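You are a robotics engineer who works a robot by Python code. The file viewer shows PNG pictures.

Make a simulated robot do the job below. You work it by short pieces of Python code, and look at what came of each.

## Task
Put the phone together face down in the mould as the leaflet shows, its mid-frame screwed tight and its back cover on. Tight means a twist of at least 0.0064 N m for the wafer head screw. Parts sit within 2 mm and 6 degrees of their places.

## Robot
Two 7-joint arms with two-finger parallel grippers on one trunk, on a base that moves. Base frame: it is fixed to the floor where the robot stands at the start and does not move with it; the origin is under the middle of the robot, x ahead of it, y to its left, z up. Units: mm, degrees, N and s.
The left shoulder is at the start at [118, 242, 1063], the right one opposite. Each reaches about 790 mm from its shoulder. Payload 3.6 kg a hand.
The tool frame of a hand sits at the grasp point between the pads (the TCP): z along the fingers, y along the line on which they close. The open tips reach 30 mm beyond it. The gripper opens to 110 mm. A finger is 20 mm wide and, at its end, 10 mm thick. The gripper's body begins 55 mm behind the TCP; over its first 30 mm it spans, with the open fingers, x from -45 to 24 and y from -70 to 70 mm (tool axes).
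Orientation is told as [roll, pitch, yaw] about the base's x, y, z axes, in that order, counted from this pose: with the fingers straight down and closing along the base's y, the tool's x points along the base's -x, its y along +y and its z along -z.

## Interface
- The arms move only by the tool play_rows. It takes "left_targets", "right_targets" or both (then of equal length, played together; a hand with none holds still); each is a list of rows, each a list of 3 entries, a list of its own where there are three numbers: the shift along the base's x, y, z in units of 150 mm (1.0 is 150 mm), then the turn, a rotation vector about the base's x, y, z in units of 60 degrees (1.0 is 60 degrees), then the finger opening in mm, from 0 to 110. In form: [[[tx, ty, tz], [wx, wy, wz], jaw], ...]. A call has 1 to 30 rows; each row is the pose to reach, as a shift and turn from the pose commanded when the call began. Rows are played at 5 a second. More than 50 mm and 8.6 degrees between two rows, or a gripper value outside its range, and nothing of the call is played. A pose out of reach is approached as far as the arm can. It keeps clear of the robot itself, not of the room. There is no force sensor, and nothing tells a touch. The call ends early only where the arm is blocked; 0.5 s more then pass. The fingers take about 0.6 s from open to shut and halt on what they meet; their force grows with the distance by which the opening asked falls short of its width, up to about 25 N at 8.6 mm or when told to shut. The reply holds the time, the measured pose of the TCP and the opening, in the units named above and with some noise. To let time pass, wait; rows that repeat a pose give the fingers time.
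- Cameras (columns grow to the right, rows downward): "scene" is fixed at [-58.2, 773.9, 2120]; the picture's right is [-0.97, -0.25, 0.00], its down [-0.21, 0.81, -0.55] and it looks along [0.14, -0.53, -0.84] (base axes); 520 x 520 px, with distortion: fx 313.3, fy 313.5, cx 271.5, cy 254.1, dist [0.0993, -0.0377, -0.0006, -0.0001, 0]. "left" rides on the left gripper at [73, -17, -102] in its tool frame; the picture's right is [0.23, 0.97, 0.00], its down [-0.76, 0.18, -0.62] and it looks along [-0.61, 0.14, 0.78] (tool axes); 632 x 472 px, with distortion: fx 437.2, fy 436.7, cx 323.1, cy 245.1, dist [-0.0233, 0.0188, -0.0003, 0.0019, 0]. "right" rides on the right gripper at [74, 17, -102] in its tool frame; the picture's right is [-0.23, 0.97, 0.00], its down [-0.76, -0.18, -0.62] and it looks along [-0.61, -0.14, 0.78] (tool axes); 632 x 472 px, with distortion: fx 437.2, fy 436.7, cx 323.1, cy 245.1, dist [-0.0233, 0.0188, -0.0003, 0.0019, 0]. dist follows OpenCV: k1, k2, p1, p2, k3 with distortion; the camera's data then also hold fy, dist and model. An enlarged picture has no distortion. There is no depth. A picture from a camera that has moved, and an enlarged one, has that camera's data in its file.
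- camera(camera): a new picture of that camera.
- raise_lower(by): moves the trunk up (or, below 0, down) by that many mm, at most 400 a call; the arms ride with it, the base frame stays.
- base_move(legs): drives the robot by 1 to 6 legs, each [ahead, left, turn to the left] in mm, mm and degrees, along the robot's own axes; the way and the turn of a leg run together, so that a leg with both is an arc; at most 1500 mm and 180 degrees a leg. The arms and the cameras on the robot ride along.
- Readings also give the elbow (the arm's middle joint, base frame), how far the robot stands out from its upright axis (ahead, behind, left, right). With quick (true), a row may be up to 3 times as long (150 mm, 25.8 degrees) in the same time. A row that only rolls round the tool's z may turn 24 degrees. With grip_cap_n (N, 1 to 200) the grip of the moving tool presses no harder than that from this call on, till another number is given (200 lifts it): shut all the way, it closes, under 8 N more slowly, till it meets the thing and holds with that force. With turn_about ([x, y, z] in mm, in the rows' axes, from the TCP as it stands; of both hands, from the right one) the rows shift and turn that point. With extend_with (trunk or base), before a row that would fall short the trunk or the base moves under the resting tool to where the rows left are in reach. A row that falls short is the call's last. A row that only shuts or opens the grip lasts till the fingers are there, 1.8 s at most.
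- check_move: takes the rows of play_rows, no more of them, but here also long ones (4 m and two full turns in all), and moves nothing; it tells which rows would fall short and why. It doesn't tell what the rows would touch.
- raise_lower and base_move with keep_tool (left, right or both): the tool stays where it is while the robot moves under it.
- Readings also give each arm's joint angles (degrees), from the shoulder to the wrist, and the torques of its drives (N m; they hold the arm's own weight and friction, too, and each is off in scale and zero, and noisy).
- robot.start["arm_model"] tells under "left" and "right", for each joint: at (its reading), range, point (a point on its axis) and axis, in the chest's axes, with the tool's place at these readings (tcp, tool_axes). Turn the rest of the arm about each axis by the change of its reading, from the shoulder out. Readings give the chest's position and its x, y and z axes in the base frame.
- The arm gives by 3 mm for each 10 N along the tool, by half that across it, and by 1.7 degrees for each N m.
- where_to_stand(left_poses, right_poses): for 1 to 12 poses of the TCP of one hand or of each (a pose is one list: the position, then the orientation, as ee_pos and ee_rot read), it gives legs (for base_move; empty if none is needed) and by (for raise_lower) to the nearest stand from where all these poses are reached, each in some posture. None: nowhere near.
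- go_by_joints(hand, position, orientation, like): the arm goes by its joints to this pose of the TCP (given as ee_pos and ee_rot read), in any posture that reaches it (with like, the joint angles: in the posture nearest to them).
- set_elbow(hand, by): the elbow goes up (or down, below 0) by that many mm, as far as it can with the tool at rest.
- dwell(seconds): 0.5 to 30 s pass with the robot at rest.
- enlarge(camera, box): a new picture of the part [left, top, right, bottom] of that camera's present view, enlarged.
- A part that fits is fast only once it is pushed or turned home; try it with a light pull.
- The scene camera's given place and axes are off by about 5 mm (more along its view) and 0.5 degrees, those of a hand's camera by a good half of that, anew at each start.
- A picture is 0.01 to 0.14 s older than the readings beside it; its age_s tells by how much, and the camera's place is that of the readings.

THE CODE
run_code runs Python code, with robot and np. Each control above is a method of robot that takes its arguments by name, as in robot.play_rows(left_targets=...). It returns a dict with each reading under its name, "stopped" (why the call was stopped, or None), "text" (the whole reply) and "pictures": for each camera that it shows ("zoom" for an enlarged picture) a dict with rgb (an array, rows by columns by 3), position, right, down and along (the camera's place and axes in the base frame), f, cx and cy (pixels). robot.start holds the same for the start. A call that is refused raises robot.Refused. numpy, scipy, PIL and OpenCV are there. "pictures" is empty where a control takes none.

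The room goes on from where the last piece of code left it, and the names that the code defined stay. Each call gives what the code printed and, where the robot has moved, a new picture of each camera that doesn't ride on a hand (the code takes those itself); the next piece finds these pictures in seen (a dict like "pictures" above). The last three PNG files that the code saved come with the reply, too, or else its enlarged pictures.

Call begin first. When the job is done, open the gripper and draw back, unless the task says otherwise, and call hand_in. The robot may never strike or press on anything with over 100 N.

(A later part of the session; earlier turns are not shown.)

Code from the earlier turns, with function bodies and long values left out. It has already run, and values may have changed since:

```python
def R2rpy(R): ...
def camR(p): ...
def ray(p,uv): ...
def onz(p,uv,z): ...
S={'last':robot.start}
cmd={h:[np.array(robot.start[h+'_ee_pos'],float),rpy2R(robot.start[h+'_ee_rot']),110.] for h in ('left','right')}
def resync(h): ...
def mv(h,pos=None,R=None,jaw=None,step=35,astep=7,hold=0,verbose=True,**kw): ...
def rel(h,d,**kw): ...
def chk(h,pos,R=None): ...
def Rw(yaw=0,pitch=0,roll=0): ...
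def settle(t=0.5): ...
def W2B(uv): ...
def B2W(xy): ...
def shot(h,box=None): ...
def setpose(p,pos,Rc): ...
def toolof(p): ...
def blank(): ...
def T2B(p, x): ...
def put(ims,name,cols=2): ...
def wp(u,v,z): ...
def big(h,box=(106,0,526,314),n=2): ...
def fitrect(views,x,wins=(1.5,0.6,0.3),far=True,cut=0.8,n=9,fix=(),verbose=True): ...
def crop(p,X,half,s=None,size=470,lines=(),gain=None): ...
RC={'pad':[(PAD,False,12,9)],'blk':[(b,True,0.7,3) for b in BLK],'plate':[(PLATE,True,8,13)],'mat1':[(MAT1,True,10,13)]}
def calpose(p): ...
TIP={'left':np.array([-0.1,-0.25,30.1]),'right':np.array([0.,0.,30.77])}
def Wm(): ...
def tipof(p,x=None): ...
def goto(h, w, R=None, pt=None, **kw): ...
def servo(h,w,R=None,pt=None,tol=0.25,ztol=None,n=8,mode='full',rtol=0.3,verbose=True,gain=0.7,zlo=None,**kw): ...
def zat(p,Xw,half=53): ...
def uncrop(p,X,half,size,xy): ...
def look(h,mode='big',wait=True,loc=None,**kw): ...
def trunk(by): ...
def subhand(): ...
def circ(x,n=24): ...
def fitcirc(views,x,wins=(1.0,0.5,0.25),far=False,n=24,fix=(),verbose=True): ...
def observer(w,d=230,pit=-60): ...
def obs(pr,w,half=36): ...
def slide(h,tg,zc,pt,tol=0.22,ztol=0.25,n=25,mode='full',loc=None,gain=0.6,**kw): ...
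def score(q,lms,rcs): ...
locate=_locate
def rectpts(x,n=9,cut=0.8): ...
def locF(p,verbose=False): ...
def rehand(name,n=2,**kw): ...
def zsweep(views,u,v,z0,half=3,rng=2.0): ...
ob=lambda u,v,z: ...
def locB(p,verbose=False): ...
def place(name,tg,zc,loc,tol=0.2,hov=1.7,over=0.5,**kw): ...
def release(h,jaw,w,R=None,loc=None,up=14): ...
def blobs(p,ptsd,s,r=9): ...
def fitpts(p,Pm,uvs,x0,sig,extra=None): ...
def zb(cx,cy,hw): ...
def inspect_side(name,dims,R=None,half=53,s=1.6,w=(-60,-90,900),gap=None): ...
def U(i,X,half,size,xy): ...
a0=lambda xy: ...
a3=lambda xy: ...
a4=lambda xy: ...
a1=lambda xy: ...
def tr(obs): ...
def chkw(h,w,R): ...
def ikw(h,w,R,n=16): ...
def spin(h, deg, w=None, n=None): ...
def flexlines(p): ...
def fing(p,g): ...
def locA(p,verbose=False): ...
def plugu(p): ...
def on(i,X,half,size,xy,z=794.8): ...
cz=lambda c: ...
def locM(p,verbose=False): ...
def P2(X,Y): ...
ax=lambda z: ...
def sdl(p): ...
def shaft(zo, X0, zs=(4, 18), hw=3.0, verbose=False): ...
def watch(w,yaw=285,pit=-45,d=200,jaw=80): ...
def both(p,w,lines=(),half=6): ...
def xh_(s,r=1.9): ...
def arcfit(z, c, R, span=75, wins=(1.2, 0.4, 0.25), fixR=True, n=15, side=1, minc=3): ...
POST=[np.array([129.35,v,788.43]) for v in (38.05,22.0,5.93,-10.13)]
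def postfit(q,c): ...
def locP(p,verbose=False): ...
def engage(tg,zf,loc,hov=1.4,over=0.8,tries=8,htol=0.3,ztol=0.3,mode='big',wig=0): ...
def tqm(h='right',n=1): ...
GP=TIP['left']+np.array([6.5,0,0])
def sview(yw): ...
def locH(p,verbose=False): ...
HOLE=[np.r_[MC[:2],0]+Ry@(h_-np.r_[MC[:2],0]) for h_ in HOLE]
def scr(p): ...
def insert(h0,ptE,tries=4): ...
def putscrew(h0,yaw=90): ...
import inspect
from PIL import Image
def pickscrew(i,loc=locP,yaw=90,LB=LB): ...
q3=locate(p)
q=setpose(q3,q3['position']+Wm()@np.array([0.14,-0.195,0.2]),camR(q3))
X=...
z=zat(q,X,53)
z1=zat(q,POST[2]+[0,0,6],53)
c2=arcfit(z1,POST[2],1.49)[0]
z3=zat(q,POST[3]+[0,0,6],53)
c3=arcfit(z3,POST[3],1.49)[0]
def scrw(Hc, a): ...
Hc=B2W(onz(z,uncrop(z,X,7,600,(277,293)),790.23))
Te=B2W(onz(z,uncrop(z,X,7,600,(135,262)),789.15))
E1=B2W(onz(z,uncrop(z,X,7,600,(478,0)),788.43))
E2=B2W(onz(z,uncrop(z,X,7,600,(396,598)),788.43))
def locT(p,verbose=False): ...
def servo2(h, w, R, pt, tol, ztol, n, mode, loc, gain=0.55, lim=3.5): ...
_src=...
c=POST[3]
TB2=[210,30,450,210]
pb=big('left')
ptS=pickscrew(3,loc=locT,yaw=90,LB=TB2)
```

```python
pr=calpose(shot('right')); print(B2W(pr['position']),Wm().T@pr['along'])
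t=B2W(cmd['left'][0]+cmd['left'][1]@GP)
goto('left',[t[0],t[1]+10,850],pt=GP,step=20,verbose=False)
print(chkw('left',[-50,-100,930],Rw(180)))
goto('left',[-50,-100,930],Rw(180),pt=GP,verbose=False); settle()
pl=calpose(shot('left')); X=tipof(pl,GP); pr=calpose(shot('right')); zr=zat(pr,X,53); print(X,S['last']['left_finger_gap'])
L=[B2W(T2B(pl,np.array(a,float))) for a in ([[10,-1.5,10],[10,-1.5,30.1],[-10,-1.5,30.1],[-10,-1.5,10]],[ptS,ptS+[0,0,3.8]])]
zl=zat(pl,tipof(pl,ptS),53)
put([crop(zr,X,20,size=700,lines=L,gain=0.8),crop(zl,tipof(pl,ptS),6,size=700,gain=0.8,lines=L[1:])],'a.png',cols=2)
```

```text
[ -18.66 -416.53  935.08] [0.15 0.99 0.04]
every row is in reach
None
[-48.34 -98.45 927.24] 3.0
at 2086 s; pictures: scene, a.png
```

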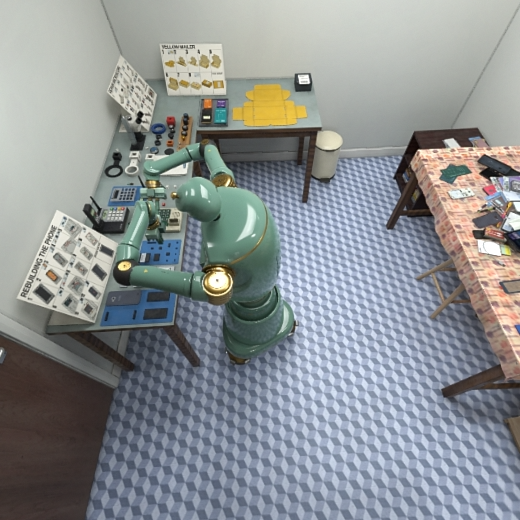

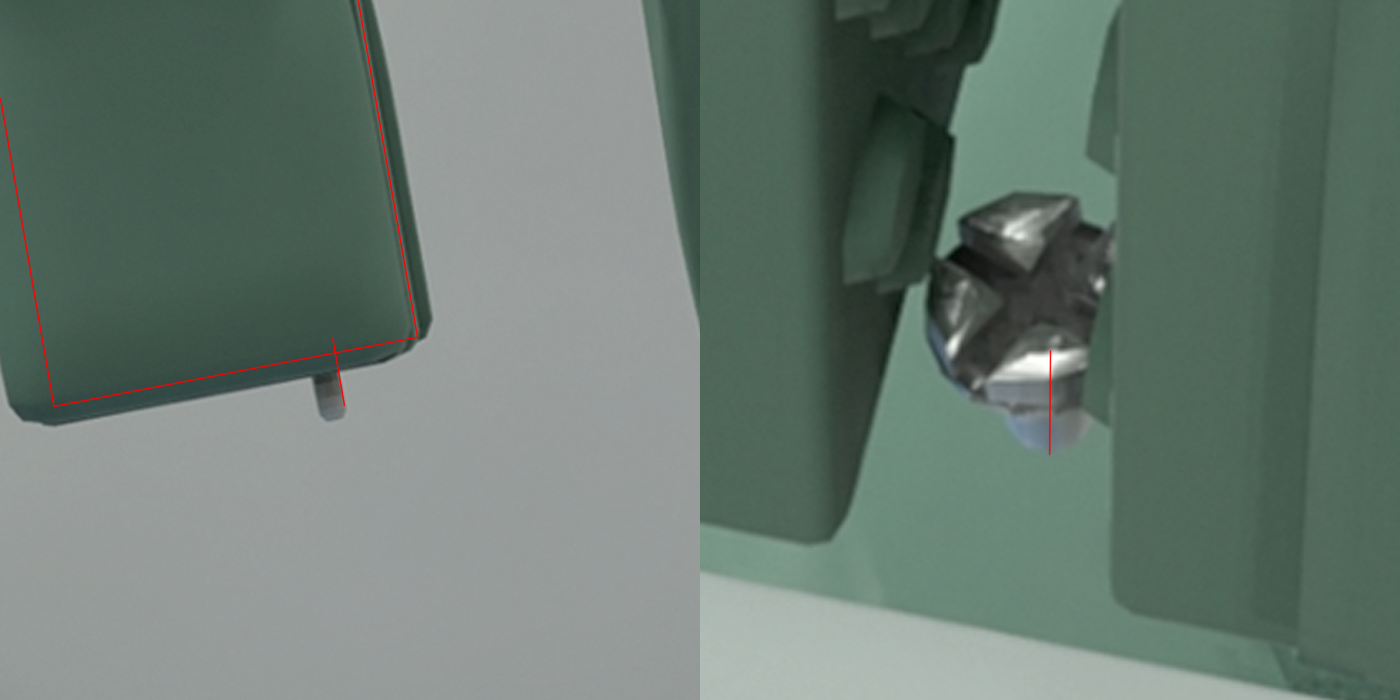

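```python
S['side0']=(zr,pl)
ptE=np.array([5.1,-0.52,32.75]); ptS=np.array([4.75,-0.45,29.0])
h0=HOLE[3]
goto('left',[h0[0],h0[1],880],Rw(90),pt=ptE,verbose=False)
putscrew(h0)
```

```text
servo left it 7 at [-65.31 -28.39 805.91] err [-0.24  0.62 -0.09] rot err [-0.14  0.08 -0.19] sd [0.03 0.05 0.06] OK
 try 0 hover [-0.29 -0.09 -0.86] down [-0.29  0.67  0.53] [-0.83  0.16 -0.92] 3.0
 try 1 hover [ 0.01  0.09 -0.47] down [ 0.13  0.45 -0.2 ] [-0.52 -0.84 -0.22] 3.0
at 2114 s; pictures: scene, a.png
```

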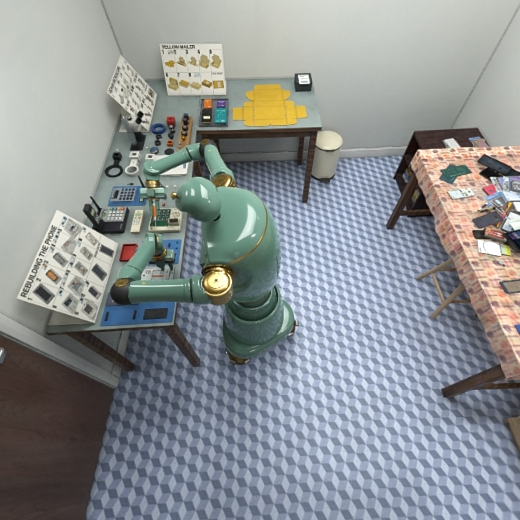

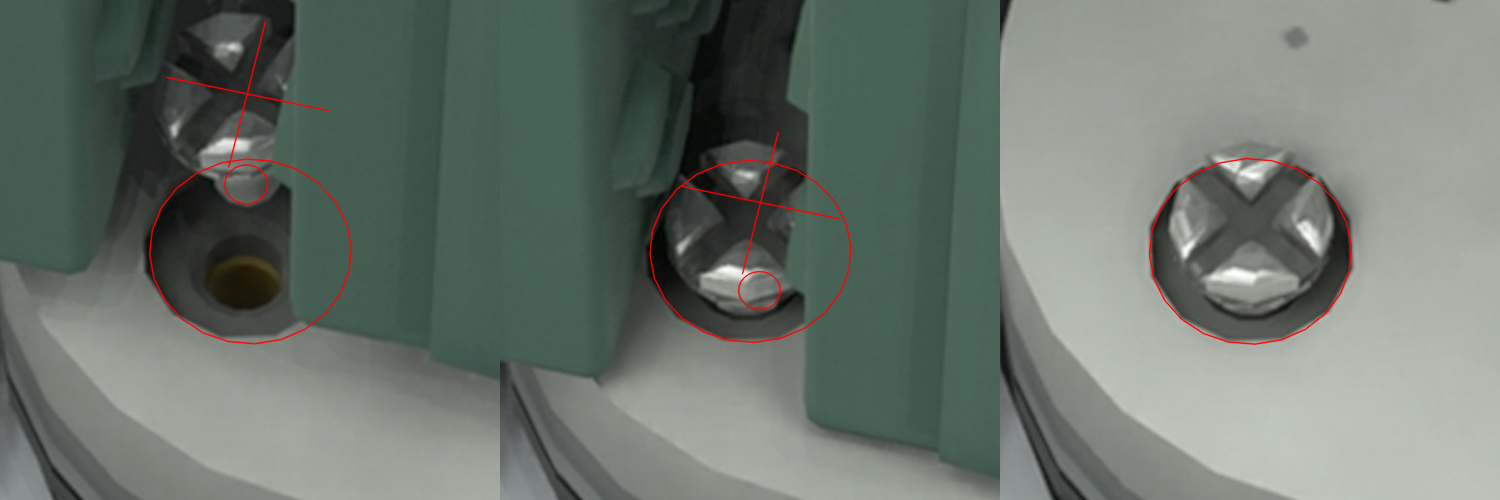

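```python
rel('left',[0,0,35],verbose=False); settle()
pl=look('left',verbose=False)
X=tipof(pl,np.array([0,15,30.])); z=zat(pl,X,53)
g=S['last']['left_finger_gap']/2; print(g)
L=[B2W(T2B(pl,np.array([[11,g-0.25,20],[11,g-0.25,30.1],[-11,g-0.25,30.1],[-11,g-0.25,20]])))]
put([crop(z,X,16,size=800,lines=L,gain=0.7),crop(z,X,16,size=800,gain=0.7)],'a.png',cols=2)
print('pick'); chkw('left',[156,-9,788],Rw(174,-13))
for yaw in (70,90,110,135,160):
    print('place',yaw); chkw('left',[-65,29,812],Rw(yaw,58))
print(Wm().T@Rw(174,-13),Wm().T@Rw(90,58))
```

```text
15.2
pick
left hand would fall short: row 1 (row 1: the arm is stretched; short by 26.0 mm and 9.0 degrees; the last pose is in reach with the trunk moved by -150.0 mm; with extend_with the robot looks for a place from which the rows are in reach)
place 70
every row is in reach
place 90
every row is in reach
place 110
every row is in reach
place 135
left hand would fall short: row 1 (row 1: joint 5 at its end (1 is at the shoulder); short by 37.0 mm and 29.0 degrees; another posture of the arm reaches the last pose; with extend_with the robot looks for a place from which the rows are in reach)
place 160
left hand would fall short: row 1 (row 1: joint 5 at its end (1 is at the shoulder); short by 39.0 mm and 40.0 degrees; the last pose is in reach with the trunk moved by 50.0 mm; with extend_with the robot looks for a place from which the rows are in reach)
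[[ 0.97 -0.1  -0.22]
 [-0.1  -0.99  0.02]
 [-0.22  0.   -0.97]] [[ 0.   -1.   -0.  ]
 [-0.53  0.   -0.85]
 [ 0.85  0.   -0.53]]
at 2116 s; pictures: scene, a.png
```

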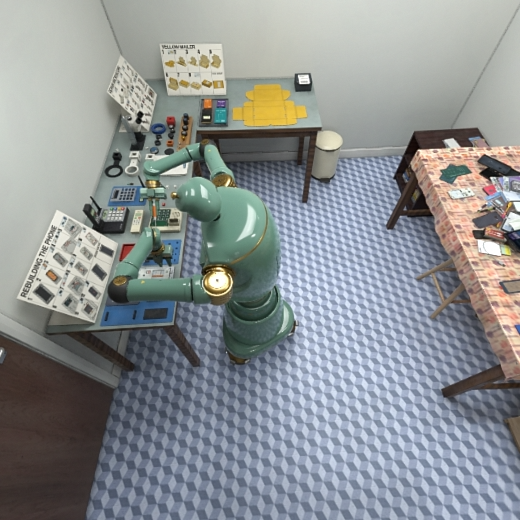

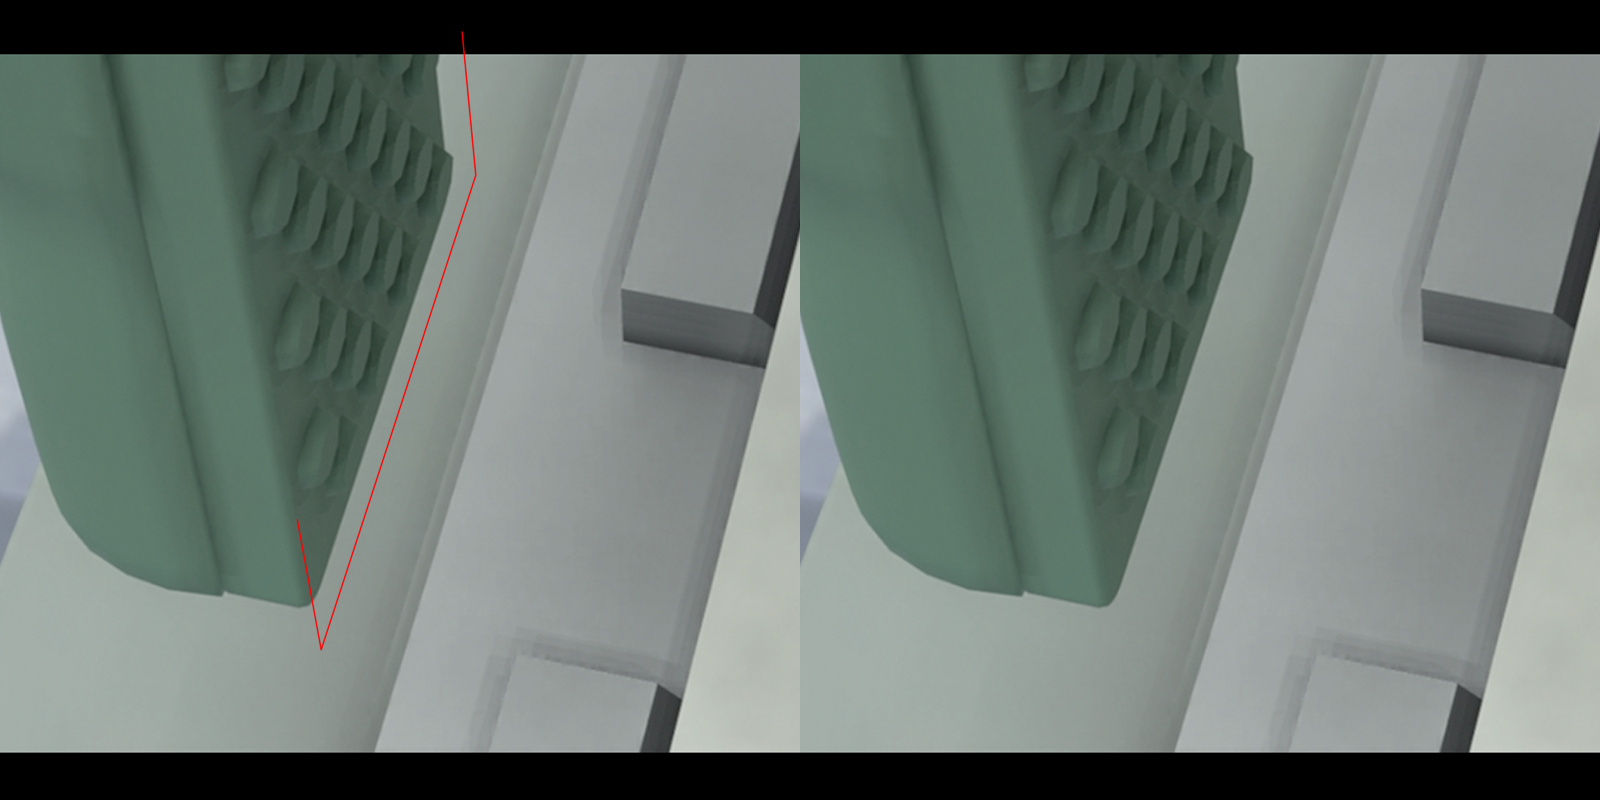

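```python
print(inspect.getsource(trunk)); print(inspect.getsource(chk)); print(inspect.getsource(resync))
print({k:v for k,v in S['last'].items() if k not in ('text','pictures')})
for ph in (0,-6,-13): print(ph); chkw('left',[157,-9,788],Rw(174,ph))
def pose_of(h,w,R):
    P=W2B(np.array(w,float))-R@TIP[h]
    return list(P)+list(R2rpy(R))
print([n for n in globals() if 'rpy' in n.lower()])
blank()
```

```text
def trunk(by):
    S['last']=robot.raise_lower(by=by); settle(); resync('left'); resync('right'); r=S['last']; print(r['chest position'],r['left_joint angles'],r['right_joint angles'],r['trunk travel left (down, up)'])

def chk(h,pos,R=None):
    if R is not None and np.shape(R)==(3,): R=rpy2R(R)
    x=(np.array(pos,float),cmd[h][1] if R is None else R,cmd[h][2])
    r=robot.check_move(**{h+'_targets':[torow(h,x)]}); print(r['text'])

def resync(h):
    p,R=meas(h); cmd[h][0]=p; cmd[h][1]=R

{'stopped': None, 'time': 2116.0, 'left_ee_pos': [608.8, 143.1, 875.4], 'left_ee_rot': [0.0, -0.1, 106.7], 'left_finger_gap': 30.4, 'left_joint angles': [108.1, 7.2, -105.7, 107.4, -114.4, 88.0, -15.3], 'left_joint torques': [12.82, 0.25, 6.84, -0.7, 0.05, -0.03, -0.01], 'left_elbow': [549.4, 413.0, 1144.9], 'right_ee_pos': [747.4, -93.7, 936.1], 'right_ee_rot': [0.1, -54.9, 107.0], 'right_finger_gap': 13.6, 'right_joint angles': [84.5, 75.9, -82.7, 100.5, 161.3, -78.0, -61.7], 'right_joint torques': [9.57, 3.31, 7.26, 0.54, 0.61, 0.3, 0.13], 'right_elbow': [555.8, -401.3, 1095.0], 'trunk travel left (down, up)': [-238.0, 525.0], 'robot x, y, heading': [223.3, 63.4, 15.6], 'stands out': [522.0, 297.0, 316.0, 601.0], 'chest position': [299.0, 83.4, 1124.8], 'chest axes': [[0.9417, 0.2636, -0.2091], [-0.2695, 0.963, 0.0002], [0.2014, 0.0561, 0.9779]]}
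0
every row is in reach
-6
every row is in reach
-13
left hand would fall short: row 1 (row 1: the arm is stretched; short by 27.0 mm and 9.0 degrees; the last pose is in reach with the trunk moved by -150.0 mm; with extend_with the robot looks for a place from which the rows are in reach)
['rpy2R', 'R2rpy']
at 2116 s; pictures: scene, z.png
```

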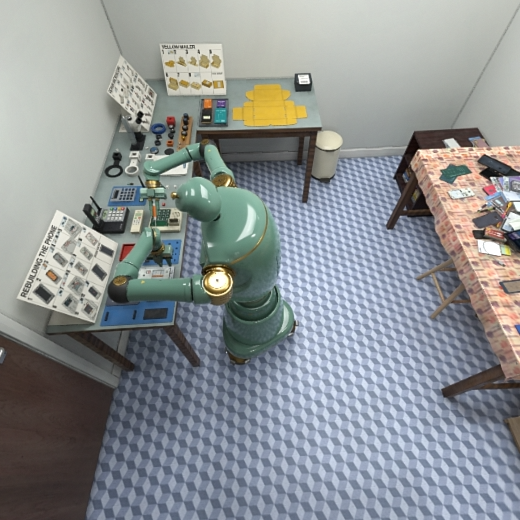

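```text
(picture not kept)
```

```python
zs=robot.enlarge(camera='scene',box=[0,170,200,370])['pictures']['zoom']
Image.fromarray(zs['rgb']).save('a.png')
pr=calpose(shot('right')); Image.fromarray(pr['rgb']).save('b.png')
R=Rw(174,-13); 
print(robot.where_to_stand(left_poses=[pose_of('left',[157,-9,788],R),pose_of('left',[165,-9,788],Rw(174,-17)),pose_of('left',[-65,29,812],Rw(100,58))])['text'])
```

```text
legs: [[150.0, -150.0, 0.0]]
by: 0.0
at 2116 s; pictures: scene, a.png, b.png
```

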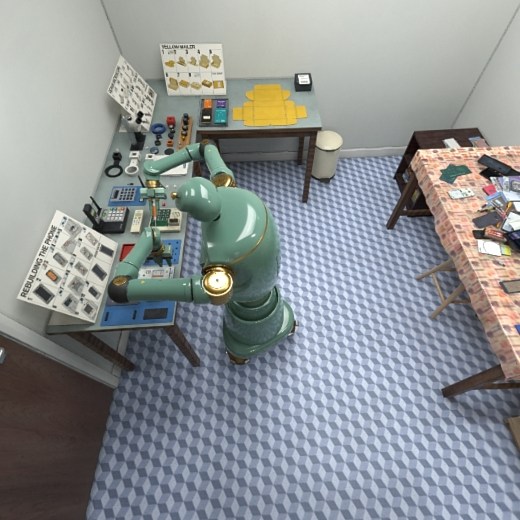

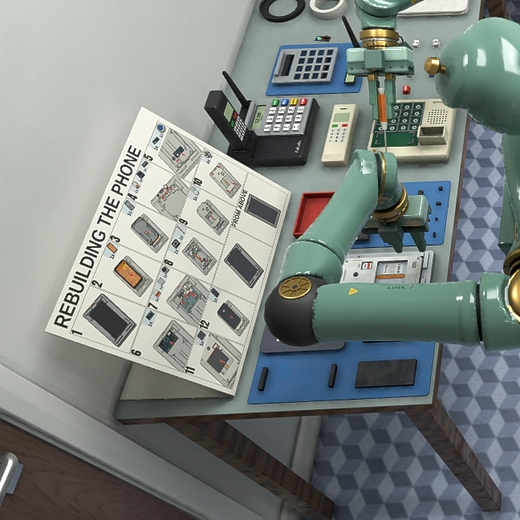

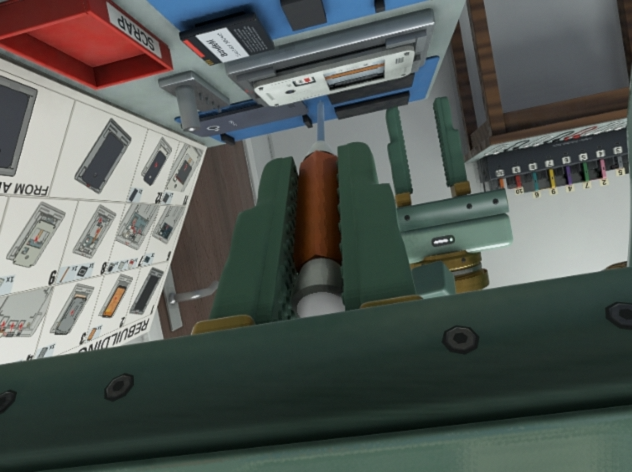

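```python
b0=B2W(onz(pr,(207,146),780.5)); print(b0)
o,v=ray(pr,(150,333)); ow=B2W(o); vw=Wm().T@v; print(ow+vw*(b0[1]-ow[1])/vw[1])
for uv in [(293,191),(235,396)]: print(B2W(onz(zs,uv,780.5)))
for uv,vv in [((141,107),B2W(onz(zs,(293,191),780.5))[1]),((44,331),B2W(onz(zs,(235,396),780.5))[1])]:
    o,v=ray(zs,uv); ow=B2W(o); vw=Wm().T@v; print(ow+vw*(vv-ow[1])/vw[1])
print(B2W(onz(pr,(0,58),780.5)))
for ph in (0,-6,-13):
    R=Rw(174,ph); P=wp(157,-9,788)-R@TIP['left']; print(ph,B2W(P+R@np.array([73,-17,-102])),B2W(P+R@np.array([100,-17,-102])))
blank()
```

```text
[224.46 233.43 780.5 ]
[ 379.82  233.43 1053.27]
[ 216.61 -203.43  780.5 ]
[225.34 221.53 780.5 ]
[ 370.55 -203.43 1041.06]
[ 370.82  221.53 1050.36]
[ 218.67 -142.19  780.5 ]
0 [231.45   0.02 920.1 ] [258.3   -2.81 920.1 ]
-6 [244.78  -1.38 911.74] [271.49  -4.19 908.91]
-13 [259.14  -2.89 900.27] [285.3   -5.64 894.2 ]
at 2116 s; pictures: z.png
```

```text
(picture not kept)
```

```python
RP=Rw(174,-3); CP=np.array([-11,-0.4,30.1]); c=POST[0]
t=B2W(cmd['left'][0]+cmd['left'][1]@CP)
goto('left',[t[0],t[1],850],pt=CP,verbose=False)
goto('left',[c[0],c[1],850],RP,pt=CP,jaw=7,verbose=False,grip_cap_n=200)
goto('left',[c[0],c[1],810],pt=CP,step=15,verbose=False)
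p=servo('left',[c[0],c[1],801],RP,pt=CP,tol=0.7,ztol=0.9,mode='big')
print(S['last']['left_joint angles'])
Image.fromarray(p['rgb']).save('a.png'); Image.fromarray(shot('right')['rgb'][::-1,::-1]).save('b.png')
```

```text
servo left it 3 at [129.13  37.91 801.47] err [-0.22 -0.14  0.47] rot err [-0.06 -0.    0.05] sd [0.1  0.15 0.11] OK
[97.1, 4.8, -102.8, 55.6, -112.4, 93.7, 17.9]
at 2124 s; pictures: scene, a.png, b.png
```

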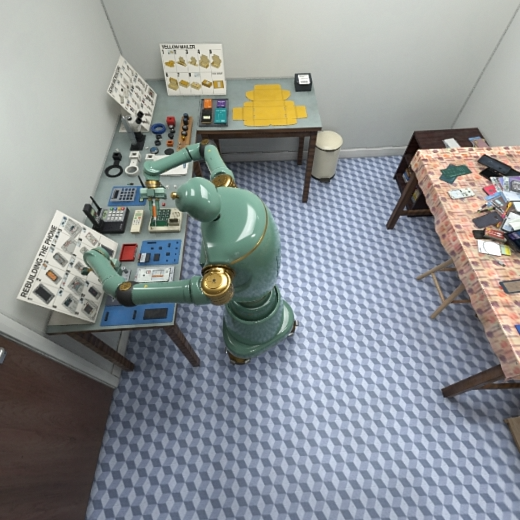

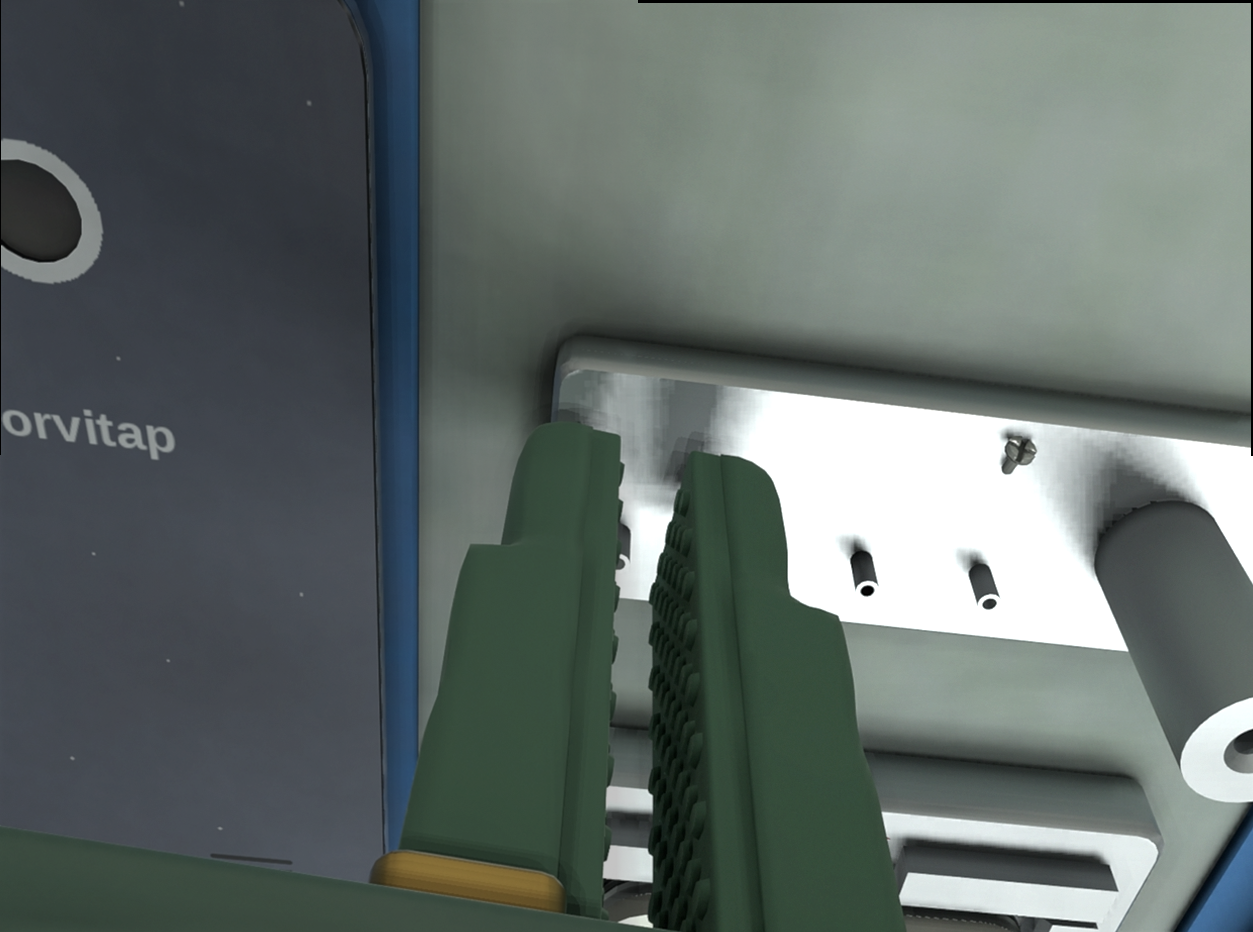

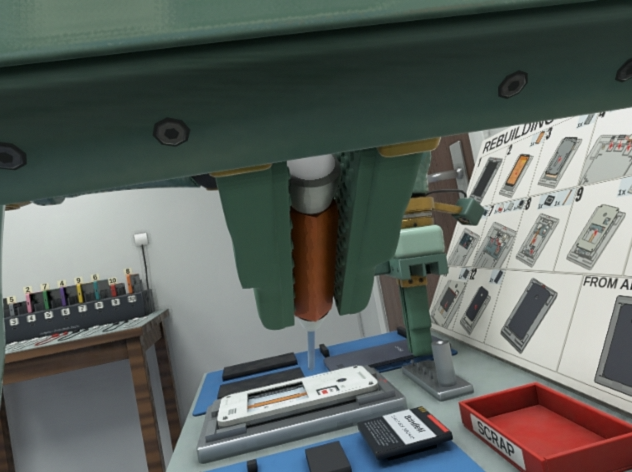

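```python
RC['posts']=[(np.array([c_[0],c_[1],795.41,0.9,-1,0]),False,0,2) for c_ in POST]+[(np.array([c_[0],c_[1],795.41,1.49,-1,0]),False,0,2) for c_ in POST]
def locQ(p,verbose=False):
    q=locate(p,None,[k for k in RC if k!='posts'],verbose=verbose,sp=2.0)
    if not q['ok']: return q
    q2=locate(p,None,None,prior=q,centre=[135,10,792],sp=0.3,wins=(0.3,0.25),verbose=verbose)
    return q2 if q2['ok'] else q
q=locQ(p,True)
for i in (2,3): print(arcfit(q,POST[i],1.49,wins=(0.6,0.35,0.25))[0],arcfit(q,POST[i]+[0,0,6.98],0.9,span=170,wins=(0.3,0.25))[0])
res=[]
def probe(x):
    pt=np.array([x,-0.4,30.1])
    p=servo2('left',[c[0],c[1],793.3],RP,pt,(0.5,0.5),0.7,8,'big',locQ)
    mv('left',jaw=0,verbose=False,grip_cap_n=6); r=settle(1.2); g=r['left_finger_gap']; p=look('left','big',loc=locQ); tp,tR=toolof(p); k=tR.T@(wp(c[0],c[1],795)-tp)
    print('asked',x,'post in tool',k,'gap',g); res.append((k,g))
    mv('left',jaw=7,verbose=False,grip_cap_n=200); settle(0.6)
for x in (-10,-11.3): probe(x)
blank()
```

```text
loc lm 7 edge 41 med 0.040 corr [-1.03 -0.36  0.64 -0.01 -0.05  0.02] sd [0.1  0.15 0.11 0.04 0.04 0.04]
  loc lm 5 edge 65 med 0.044 corr [ 0.09  0.06  0.08 -0.   -0.02 -0.01] sd [0.06 0.04 0.07 0.04 0.04 0.04]
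[129.17   5.82 788.43] [129.1    5.83 795.41]
[129.19 -10.27 788.43] [129.2  -10.24 795.41]
servo2 it 1 at [129.4   37.77 793.08] err [-0.08  0.27 -0.22] OK 
asked -10 post in tool [-10.11  -0.33  27.91] gap 3.0
servo2 it 1 at [129.31  37.88 793.42] err [0.02 0.17 0.12] OK 
asked -11.3 post in tool [-10.98  -0.2   28.64] gap 2.4
at 2135 s; pictures: scene, z.png
```

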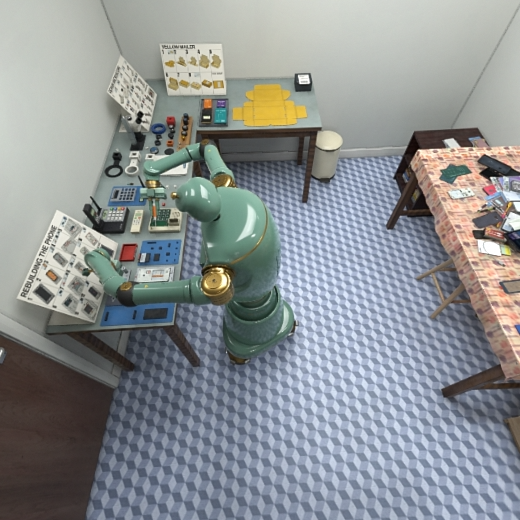

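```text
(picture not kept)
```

```python
def gapm(n=5):
    return np.mean([robot.dwell(seconds=0.5)['left_finger_gap'] for i in range(n)])
def probe(x):
    pt=np.array([x,-0.4,30.1])
    p=servo2('left',[c[0],c[1],793.3],RP,pt,(0.5,0.5),0.7,8,'big',locQ)
    mv('left',jaw=0,verbose=False,grip_cap_n=6); r=settle(1.2); g=gapm(4); p=look('left','big',loc=locQ); tp,tR=toolof(p); k=tR.T@(wp(c[0],c[1],795)-tp)
    print('asked',x,'post in tool',k,'gap',g); res.append((k,g))
    mv('left',jaw=7,verbose=False,grip_cap_n=200); settle(0.6)
for x in (-8,-11,-11.8,-12.6): probe(x)
blank()
```

```text
servo2 it 1 at [129.1   37.78 792.71] err [ 0.22  0.29 -0.59] OK 
asked -8 post in tool [-7.74 -0.27 27.73] gap 2.8
servo2 it 5 at [129.67  37.84 793.84] err [-0.34  0.17  0.54] OK 
asked -11 post in tool [-11.29  -0.21  29.07] gap 1.6
servo2 it 4 at [129.22  37.69 793.28] err [ 0.09  0.38 -0.02] OK 
asked -11.8 post in tool [-11.79  -0.06  28.16] gap 0.2
servo2 it 0 at [129.1   38.31 793.48] err [ 0.27 -0.23  0.18] OK 
asked -12.6 post in tool [-11.9   -0.3   27.94] gap 0.1
at 2169 s; pictures: scene, z.png
```

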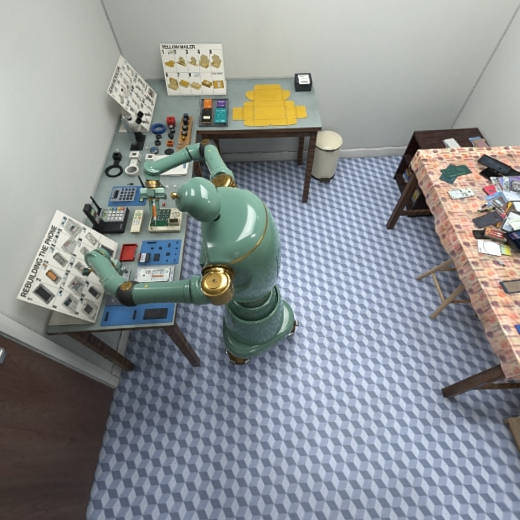

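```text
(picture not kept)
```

```python
rel('left',[0,0,15],step=40,verbose=False)
RP=Rw(174,-5); CP=np.array([-9.3,-0.4,30.1])
t=B2W(cmd['left'][0]+cmd['left'][1]@CP)
goto('left',[Hc[0],t[1],812],pt=CP,verbose=False,jaw=10)
goto('left',[Hc[0],12,806],RP,pt=CP,verbose=False,step=12)
p=look('left','big',loc=locQ); print(tipof(p,CP))
z=zat(p,Hc,53); S['zl2']=z
put([crop(z,Hc,5,size=600,gain=1.3,lines=scrw(Hc,Te-Hc)),crop(z,Hc,5,size=600,gain=1.3)],'b.png',cols=2)
Image.fromarray(p['rgb']).save('a.png'); print(S['last']['left_joint angles'])
```

```text
[148.01  12.93 803.81]
[96.0, -5.7, -103.6, 36.1, -109.5, 97.3, 7.0]
at 2172 s; pictures: scene, b.png, a.png
```

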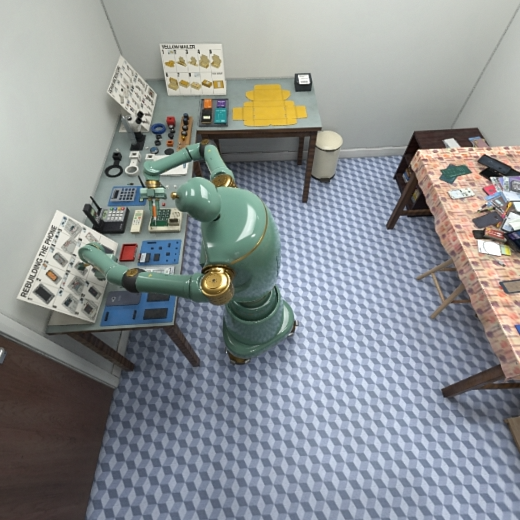

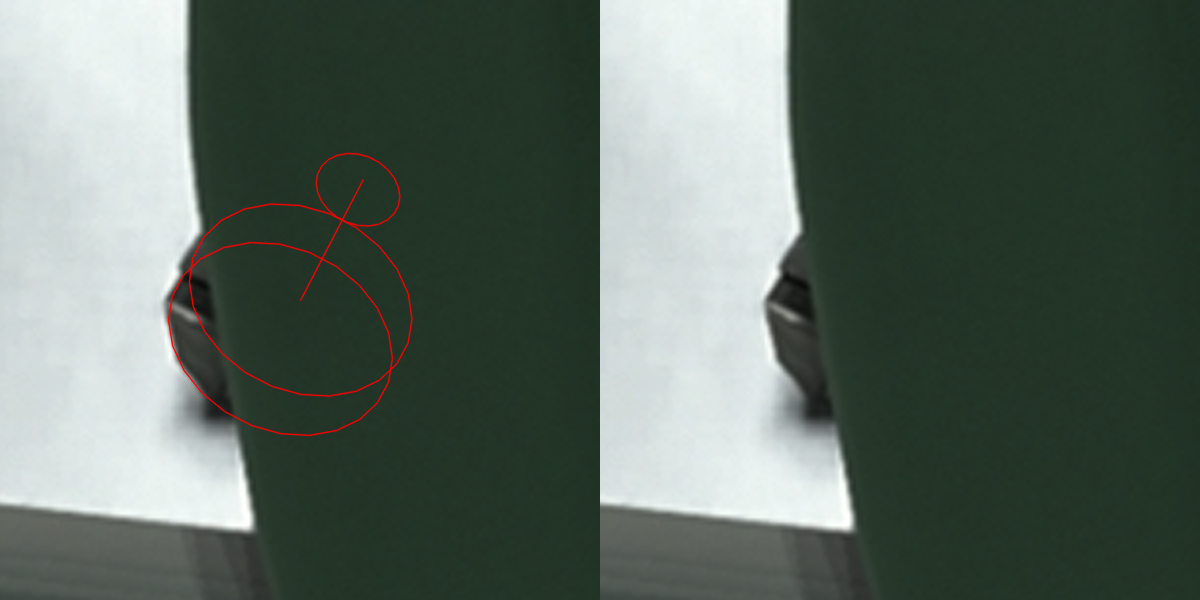

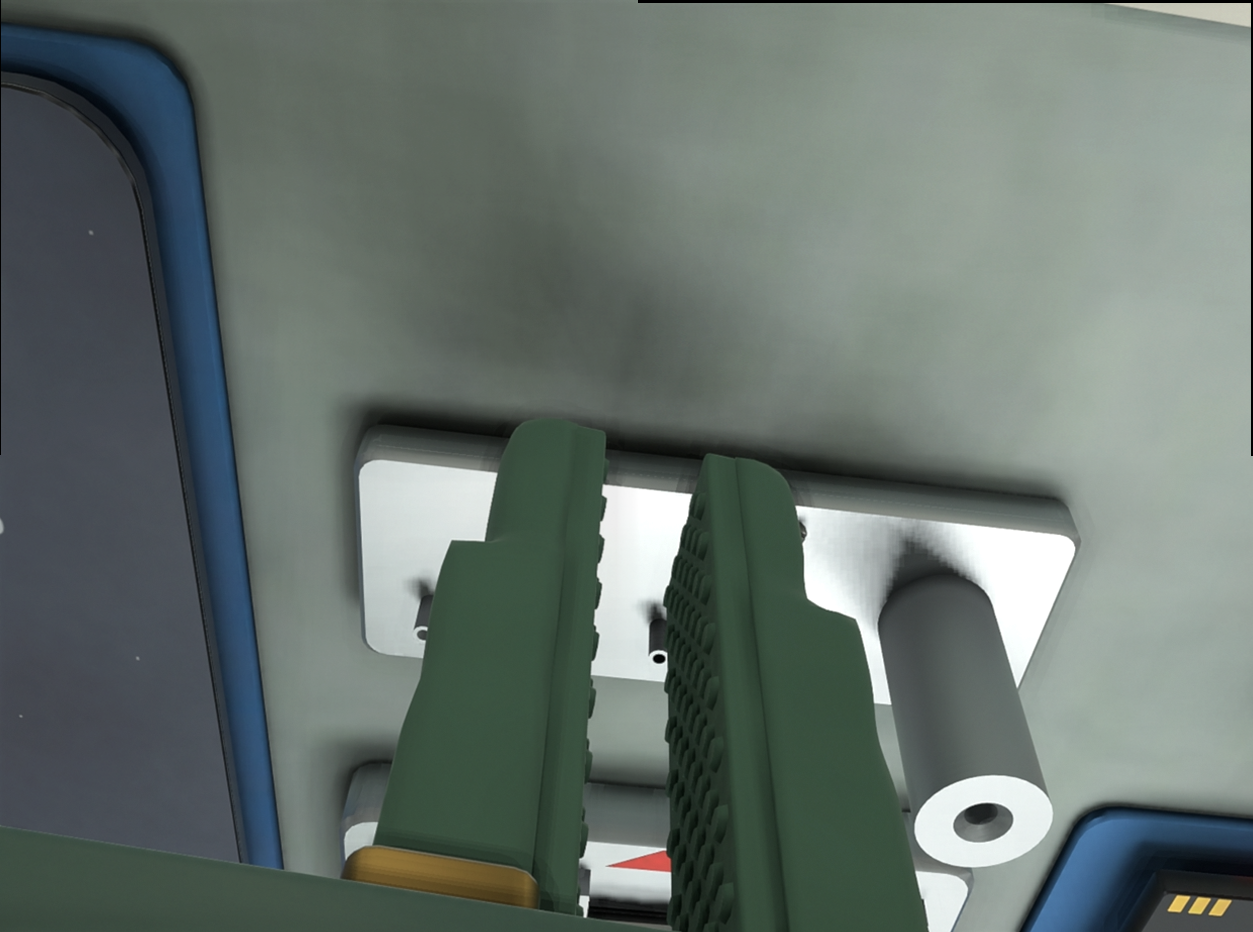

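```python
print(RC['plate'],RC['mid'])
cs=[B2W(onz(p,uv,788.43)) for uv in [(360,458),(1080,538),(366,652)]]; print(cs)
S['vq']=[p,q]
blank()
```

```text
[(array([  0.03,   0.01, 793.48, 176.3 , 102.24,  -0.01]), True, 8, 13)] [(array([  0.05,  -0.03, 803.86, 144.2 ,  70.14,  -0.04]), True, 9, 15), (array([-18.97,  -0.01, 803.88,  54.98,  52.86,  -0.03]), False, 2, 9), (array([ 27.08, -18.04, 803.79,  19.91,  16.9 ,  -0.04]), False, 2, 5), (array([ 44.11,  -0.08, 803.8 ,   5.18,  -1.  ,  -0.04]), False, 0, 4)]
[array([151.51,  46.96, 788.43]), array([151.19, -47.62, 788.43]), array([119.08,  47.32, 788.43])]
at 2172 s; pictures: z.png
```

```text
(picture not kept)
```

```python
xp=fitrect([p,q,S['pg'],setpose(q3,q3['position']+Wm()@np.array([0.14,-0.195,0.2]),camR(q3)),locate(pb,verbose=False)],[135.3,0,788.43,32.4,95,0],far=False,cut=4,n=11,fix=(2,))
RC['hplate']=[(xp,False,4,11)]
def locQ(p,verbose=False):
    q=locate(p,None,[k for k in RC if k!='posts'],verbose=verbose,sp=2.0)
    if not q['ok']: return q
    q2=locate(p,[],['hplate','hold','posts'],prior=q,centre=[140,0,790],sp=0.3,wins=(0.4,0.25),verbose=verbose)
    return q2 if q2['ok'] else q
goto('left',[Hc[0],Hc[1],808],RP,pt=CP,verbose=False,step=12)
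p=servo('left',[Hc[0],Hc[1]+0.5,799],RP,pt=CP,tol=0.7,ztol=0.9,mode='big',loc=locQ)
locQ(p,True)
z=zat(p,Hc,53); S['zl2']=z
put([crop(z,Hc,5,size=600,gain=1,lines=scrw(Hc,Te-Hc)),crop(z,Hc,5,size=600,gain=1)],'b.png',cols=2)
Image.fromarray(p['rgb']).save('a.png'); print(S['last']['left_joint angles'])
```

```text
[135.3   -0.07 788.43  32.56  94.74  -0.1 ] n [45 24 14 27] med 0.032
servo left it 4 at [147.97  -8.61 799.31] err [-0.12 -0.04  0.31] rot err [ 0.23 -0.12 -0.03] sd [0.06 0.03 0.07] OK
  loc lm 0 edge 63 med 0.014 corr [ 0.33 -0.56  1.08 -0.01  0.02 -0.02] sd [0.14 0.21 0.13 0.06 0.06 0.04]
  loc lm 0 edge 78 med 0.032 corr [ 0.02 -0.   -0.02  0.01  0.01 -0.02] sd [0.06 0.03 0.07 0.06 0.06 0.05]
[94.3, -13.9, -104.6, 22.9, -109.1, 99.0, 1.6]
at 2178 s; pictures: scene, b.png, a.png
```

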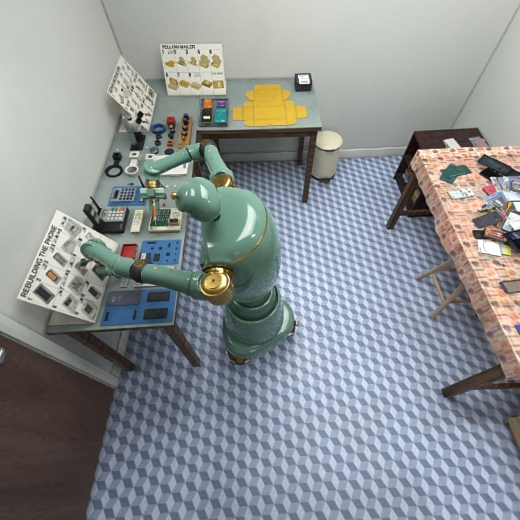

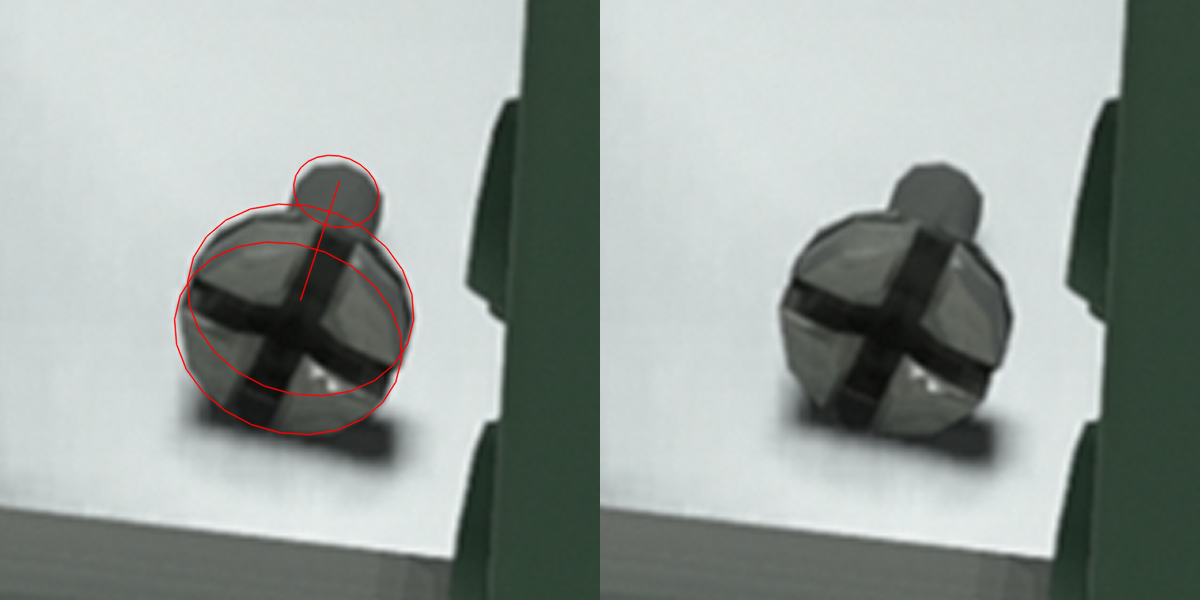

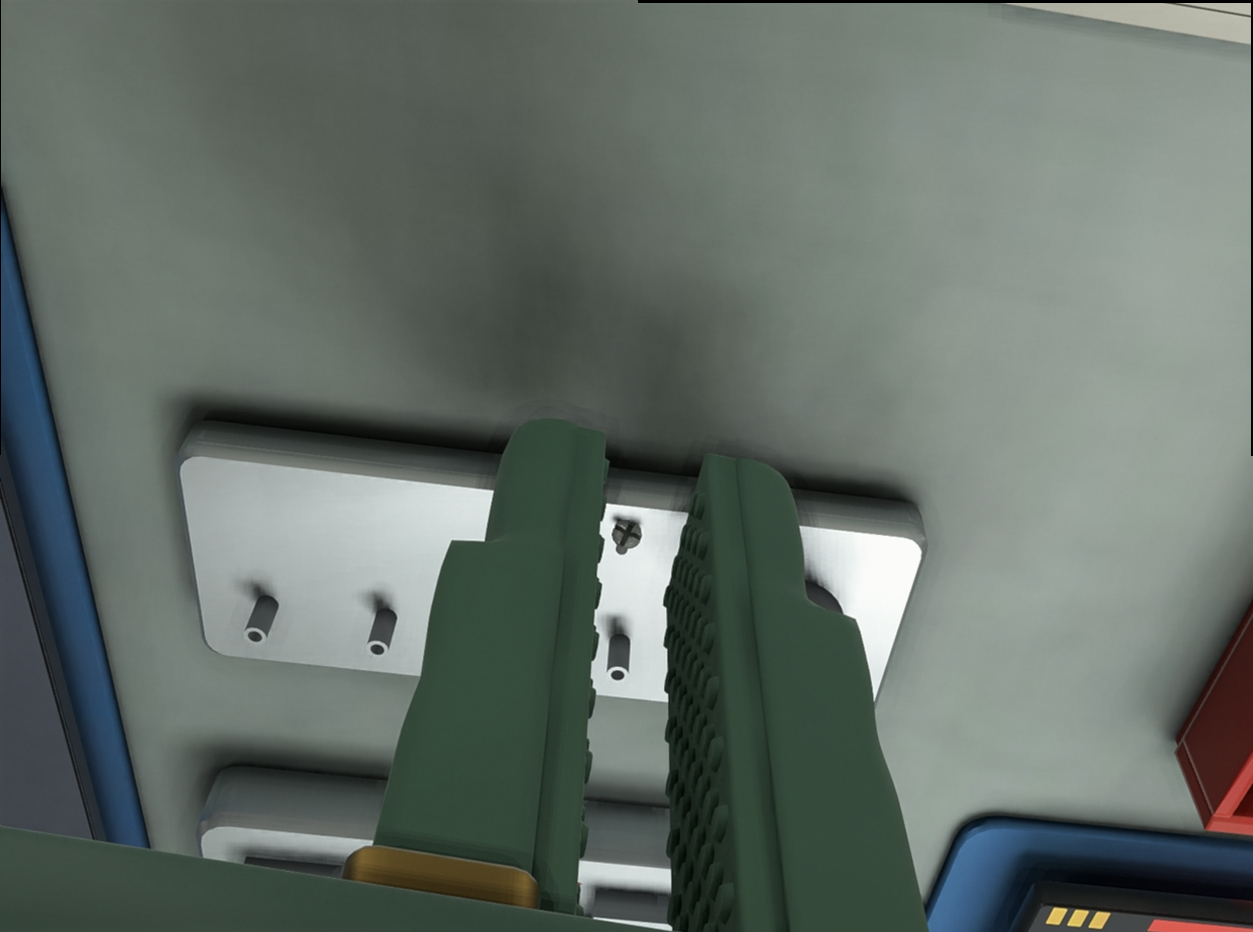

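```python
Hc=Hc+np.array([0.05,0,0]); QB=[150,110,440,260]
def intool(p,w): tp,tR=toolof(p); return tR.T@(W2B(np.array(w,float))-tp)
def down():
    for k in range(8):
        p=servo2('left',[Hc[0],Hc[1],790.0],RP,CP,(0.35,0.6),0.7,8,QB,locQ); t=tipof(p,CP)
        rel('left',Wm()@np.r_[(Hc-t)[:2]*0.5,788.3-t[2]],verbose=False); p=look('left',QB,loc=locQ); k_=intool(p,Hc); t=tipof(p,CP); print('down',t,k_)
        if t[2]<788.95 and abs(k_[0]+9.25)<0.3 and abs(k_[1]+0.4)<0.8: return p
        rel('left',[0,0,1.8],verbose=False)
p=servo('left',[Hc[0],Hc[1],793.5],RP,pt=CP,tol=0.7,ztol=0.9,mode=QB,loc=locQ)
p=down()
print(S['last']['left_joint angles'])
z=zat(S['pleft'],Hc,53); put([crop(z,Hc,8,size=600,gain=0.8,lines=scrw(Hc,Te-Hc))],'a.png',cols=1)
```

```text
servo left it 4 at [147.9   -9.59 793.86] err [-0.23 -0.52  0.36] rot err [0.14 0.06 0.23] sd [0.06 0.03 0.06] OK
servo2 it 5 at [148.09  -9.2  789.65] err [ 0.03  0.14 -0.35] OK 
down [148.62  -9.33 788.82] [-9.93 -0.61 28.74]
servo2 it 0 at [148.12  -9.46 790.23] err [-0.02  0.39  0.23] OK 
down [148.79  -9.44 788.83] [-10.1   -0.71  28.77]
servo2 it 3 at [148.14  -8.59 790.7 ] err [ 0.04 -0.48  0.7 ] OK 
down [148.29  -9.13 788.86] [-9.57 -0.45 28.75]
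servo2 it 7 at [148.44  -8.87 789.55] err [-0.28 -0.24 -0.45] OK 
down [148.54  -9.13 788.86] [-9.82 -0.42 28.77]
servo2 it 4 at [148.31  -9.21 789.78] err [-0.19  0.12 -0.22] OK 
down [147.91  -8.2  789.12] [-9.09  0.45 28.97]
servo2 it 4 at [147.97  -8.69 790.  ] err [ 0.2  -0.37  0.  ] OK 
down [148.36  -9.1  788.88] [-9.64 -0.41 28.78]
servo2 it 3 at [147.82  -9.21 790.49] err [0.29 0.17 0.49] OK 
down [148.16  -9.57 788.85] [-9.49 -0.89 28.73]
[92.8, -15.3, -104.8, 19.8, -108.8, 97.7, 0.9]
at 2223 s; pictures: scene, a.png
```

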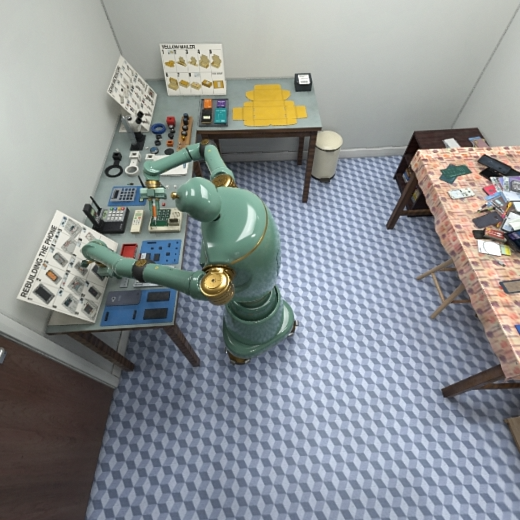

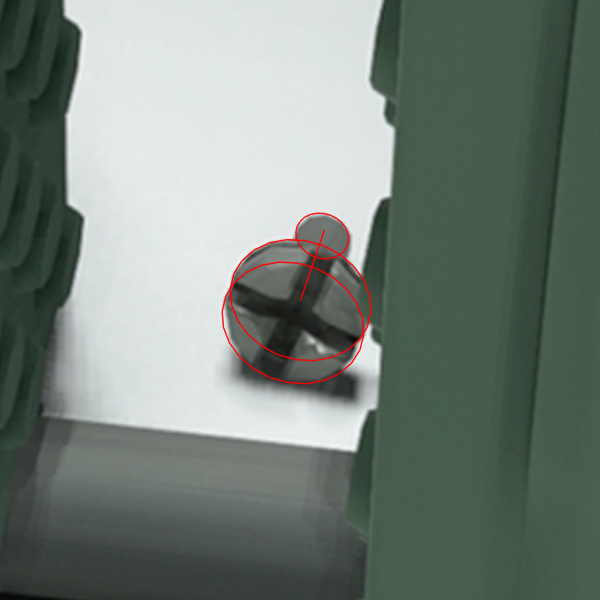

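```python
mv('left',cmd['left'][0]+Wm()@np.array([-0.4,0.3,0]),jaw=0,verbose=False,grip_cap_n=6); r=settle(1.2); print(gapm(2))
p=look('left',QB,loc=locQ); print(tipof(p,CP),intool(p,Hc)); S['pg']=p
z=zat(p,Hc,53); pr=calpose(shot('right'))
put([crop(z,Hc,8,size=600,gain=0.8,lines=scrw(Hc,Te-Hc)),crop(zat(pr,Hc,53),Hc,25,size=600,gain=0.8)],'a.png',cols=2)
```

```text
2.9
[147.56  -9.52 788.9 ] [-8.9  -0.91 28.73]
at 2227 s; pictures: scene, a.png
```

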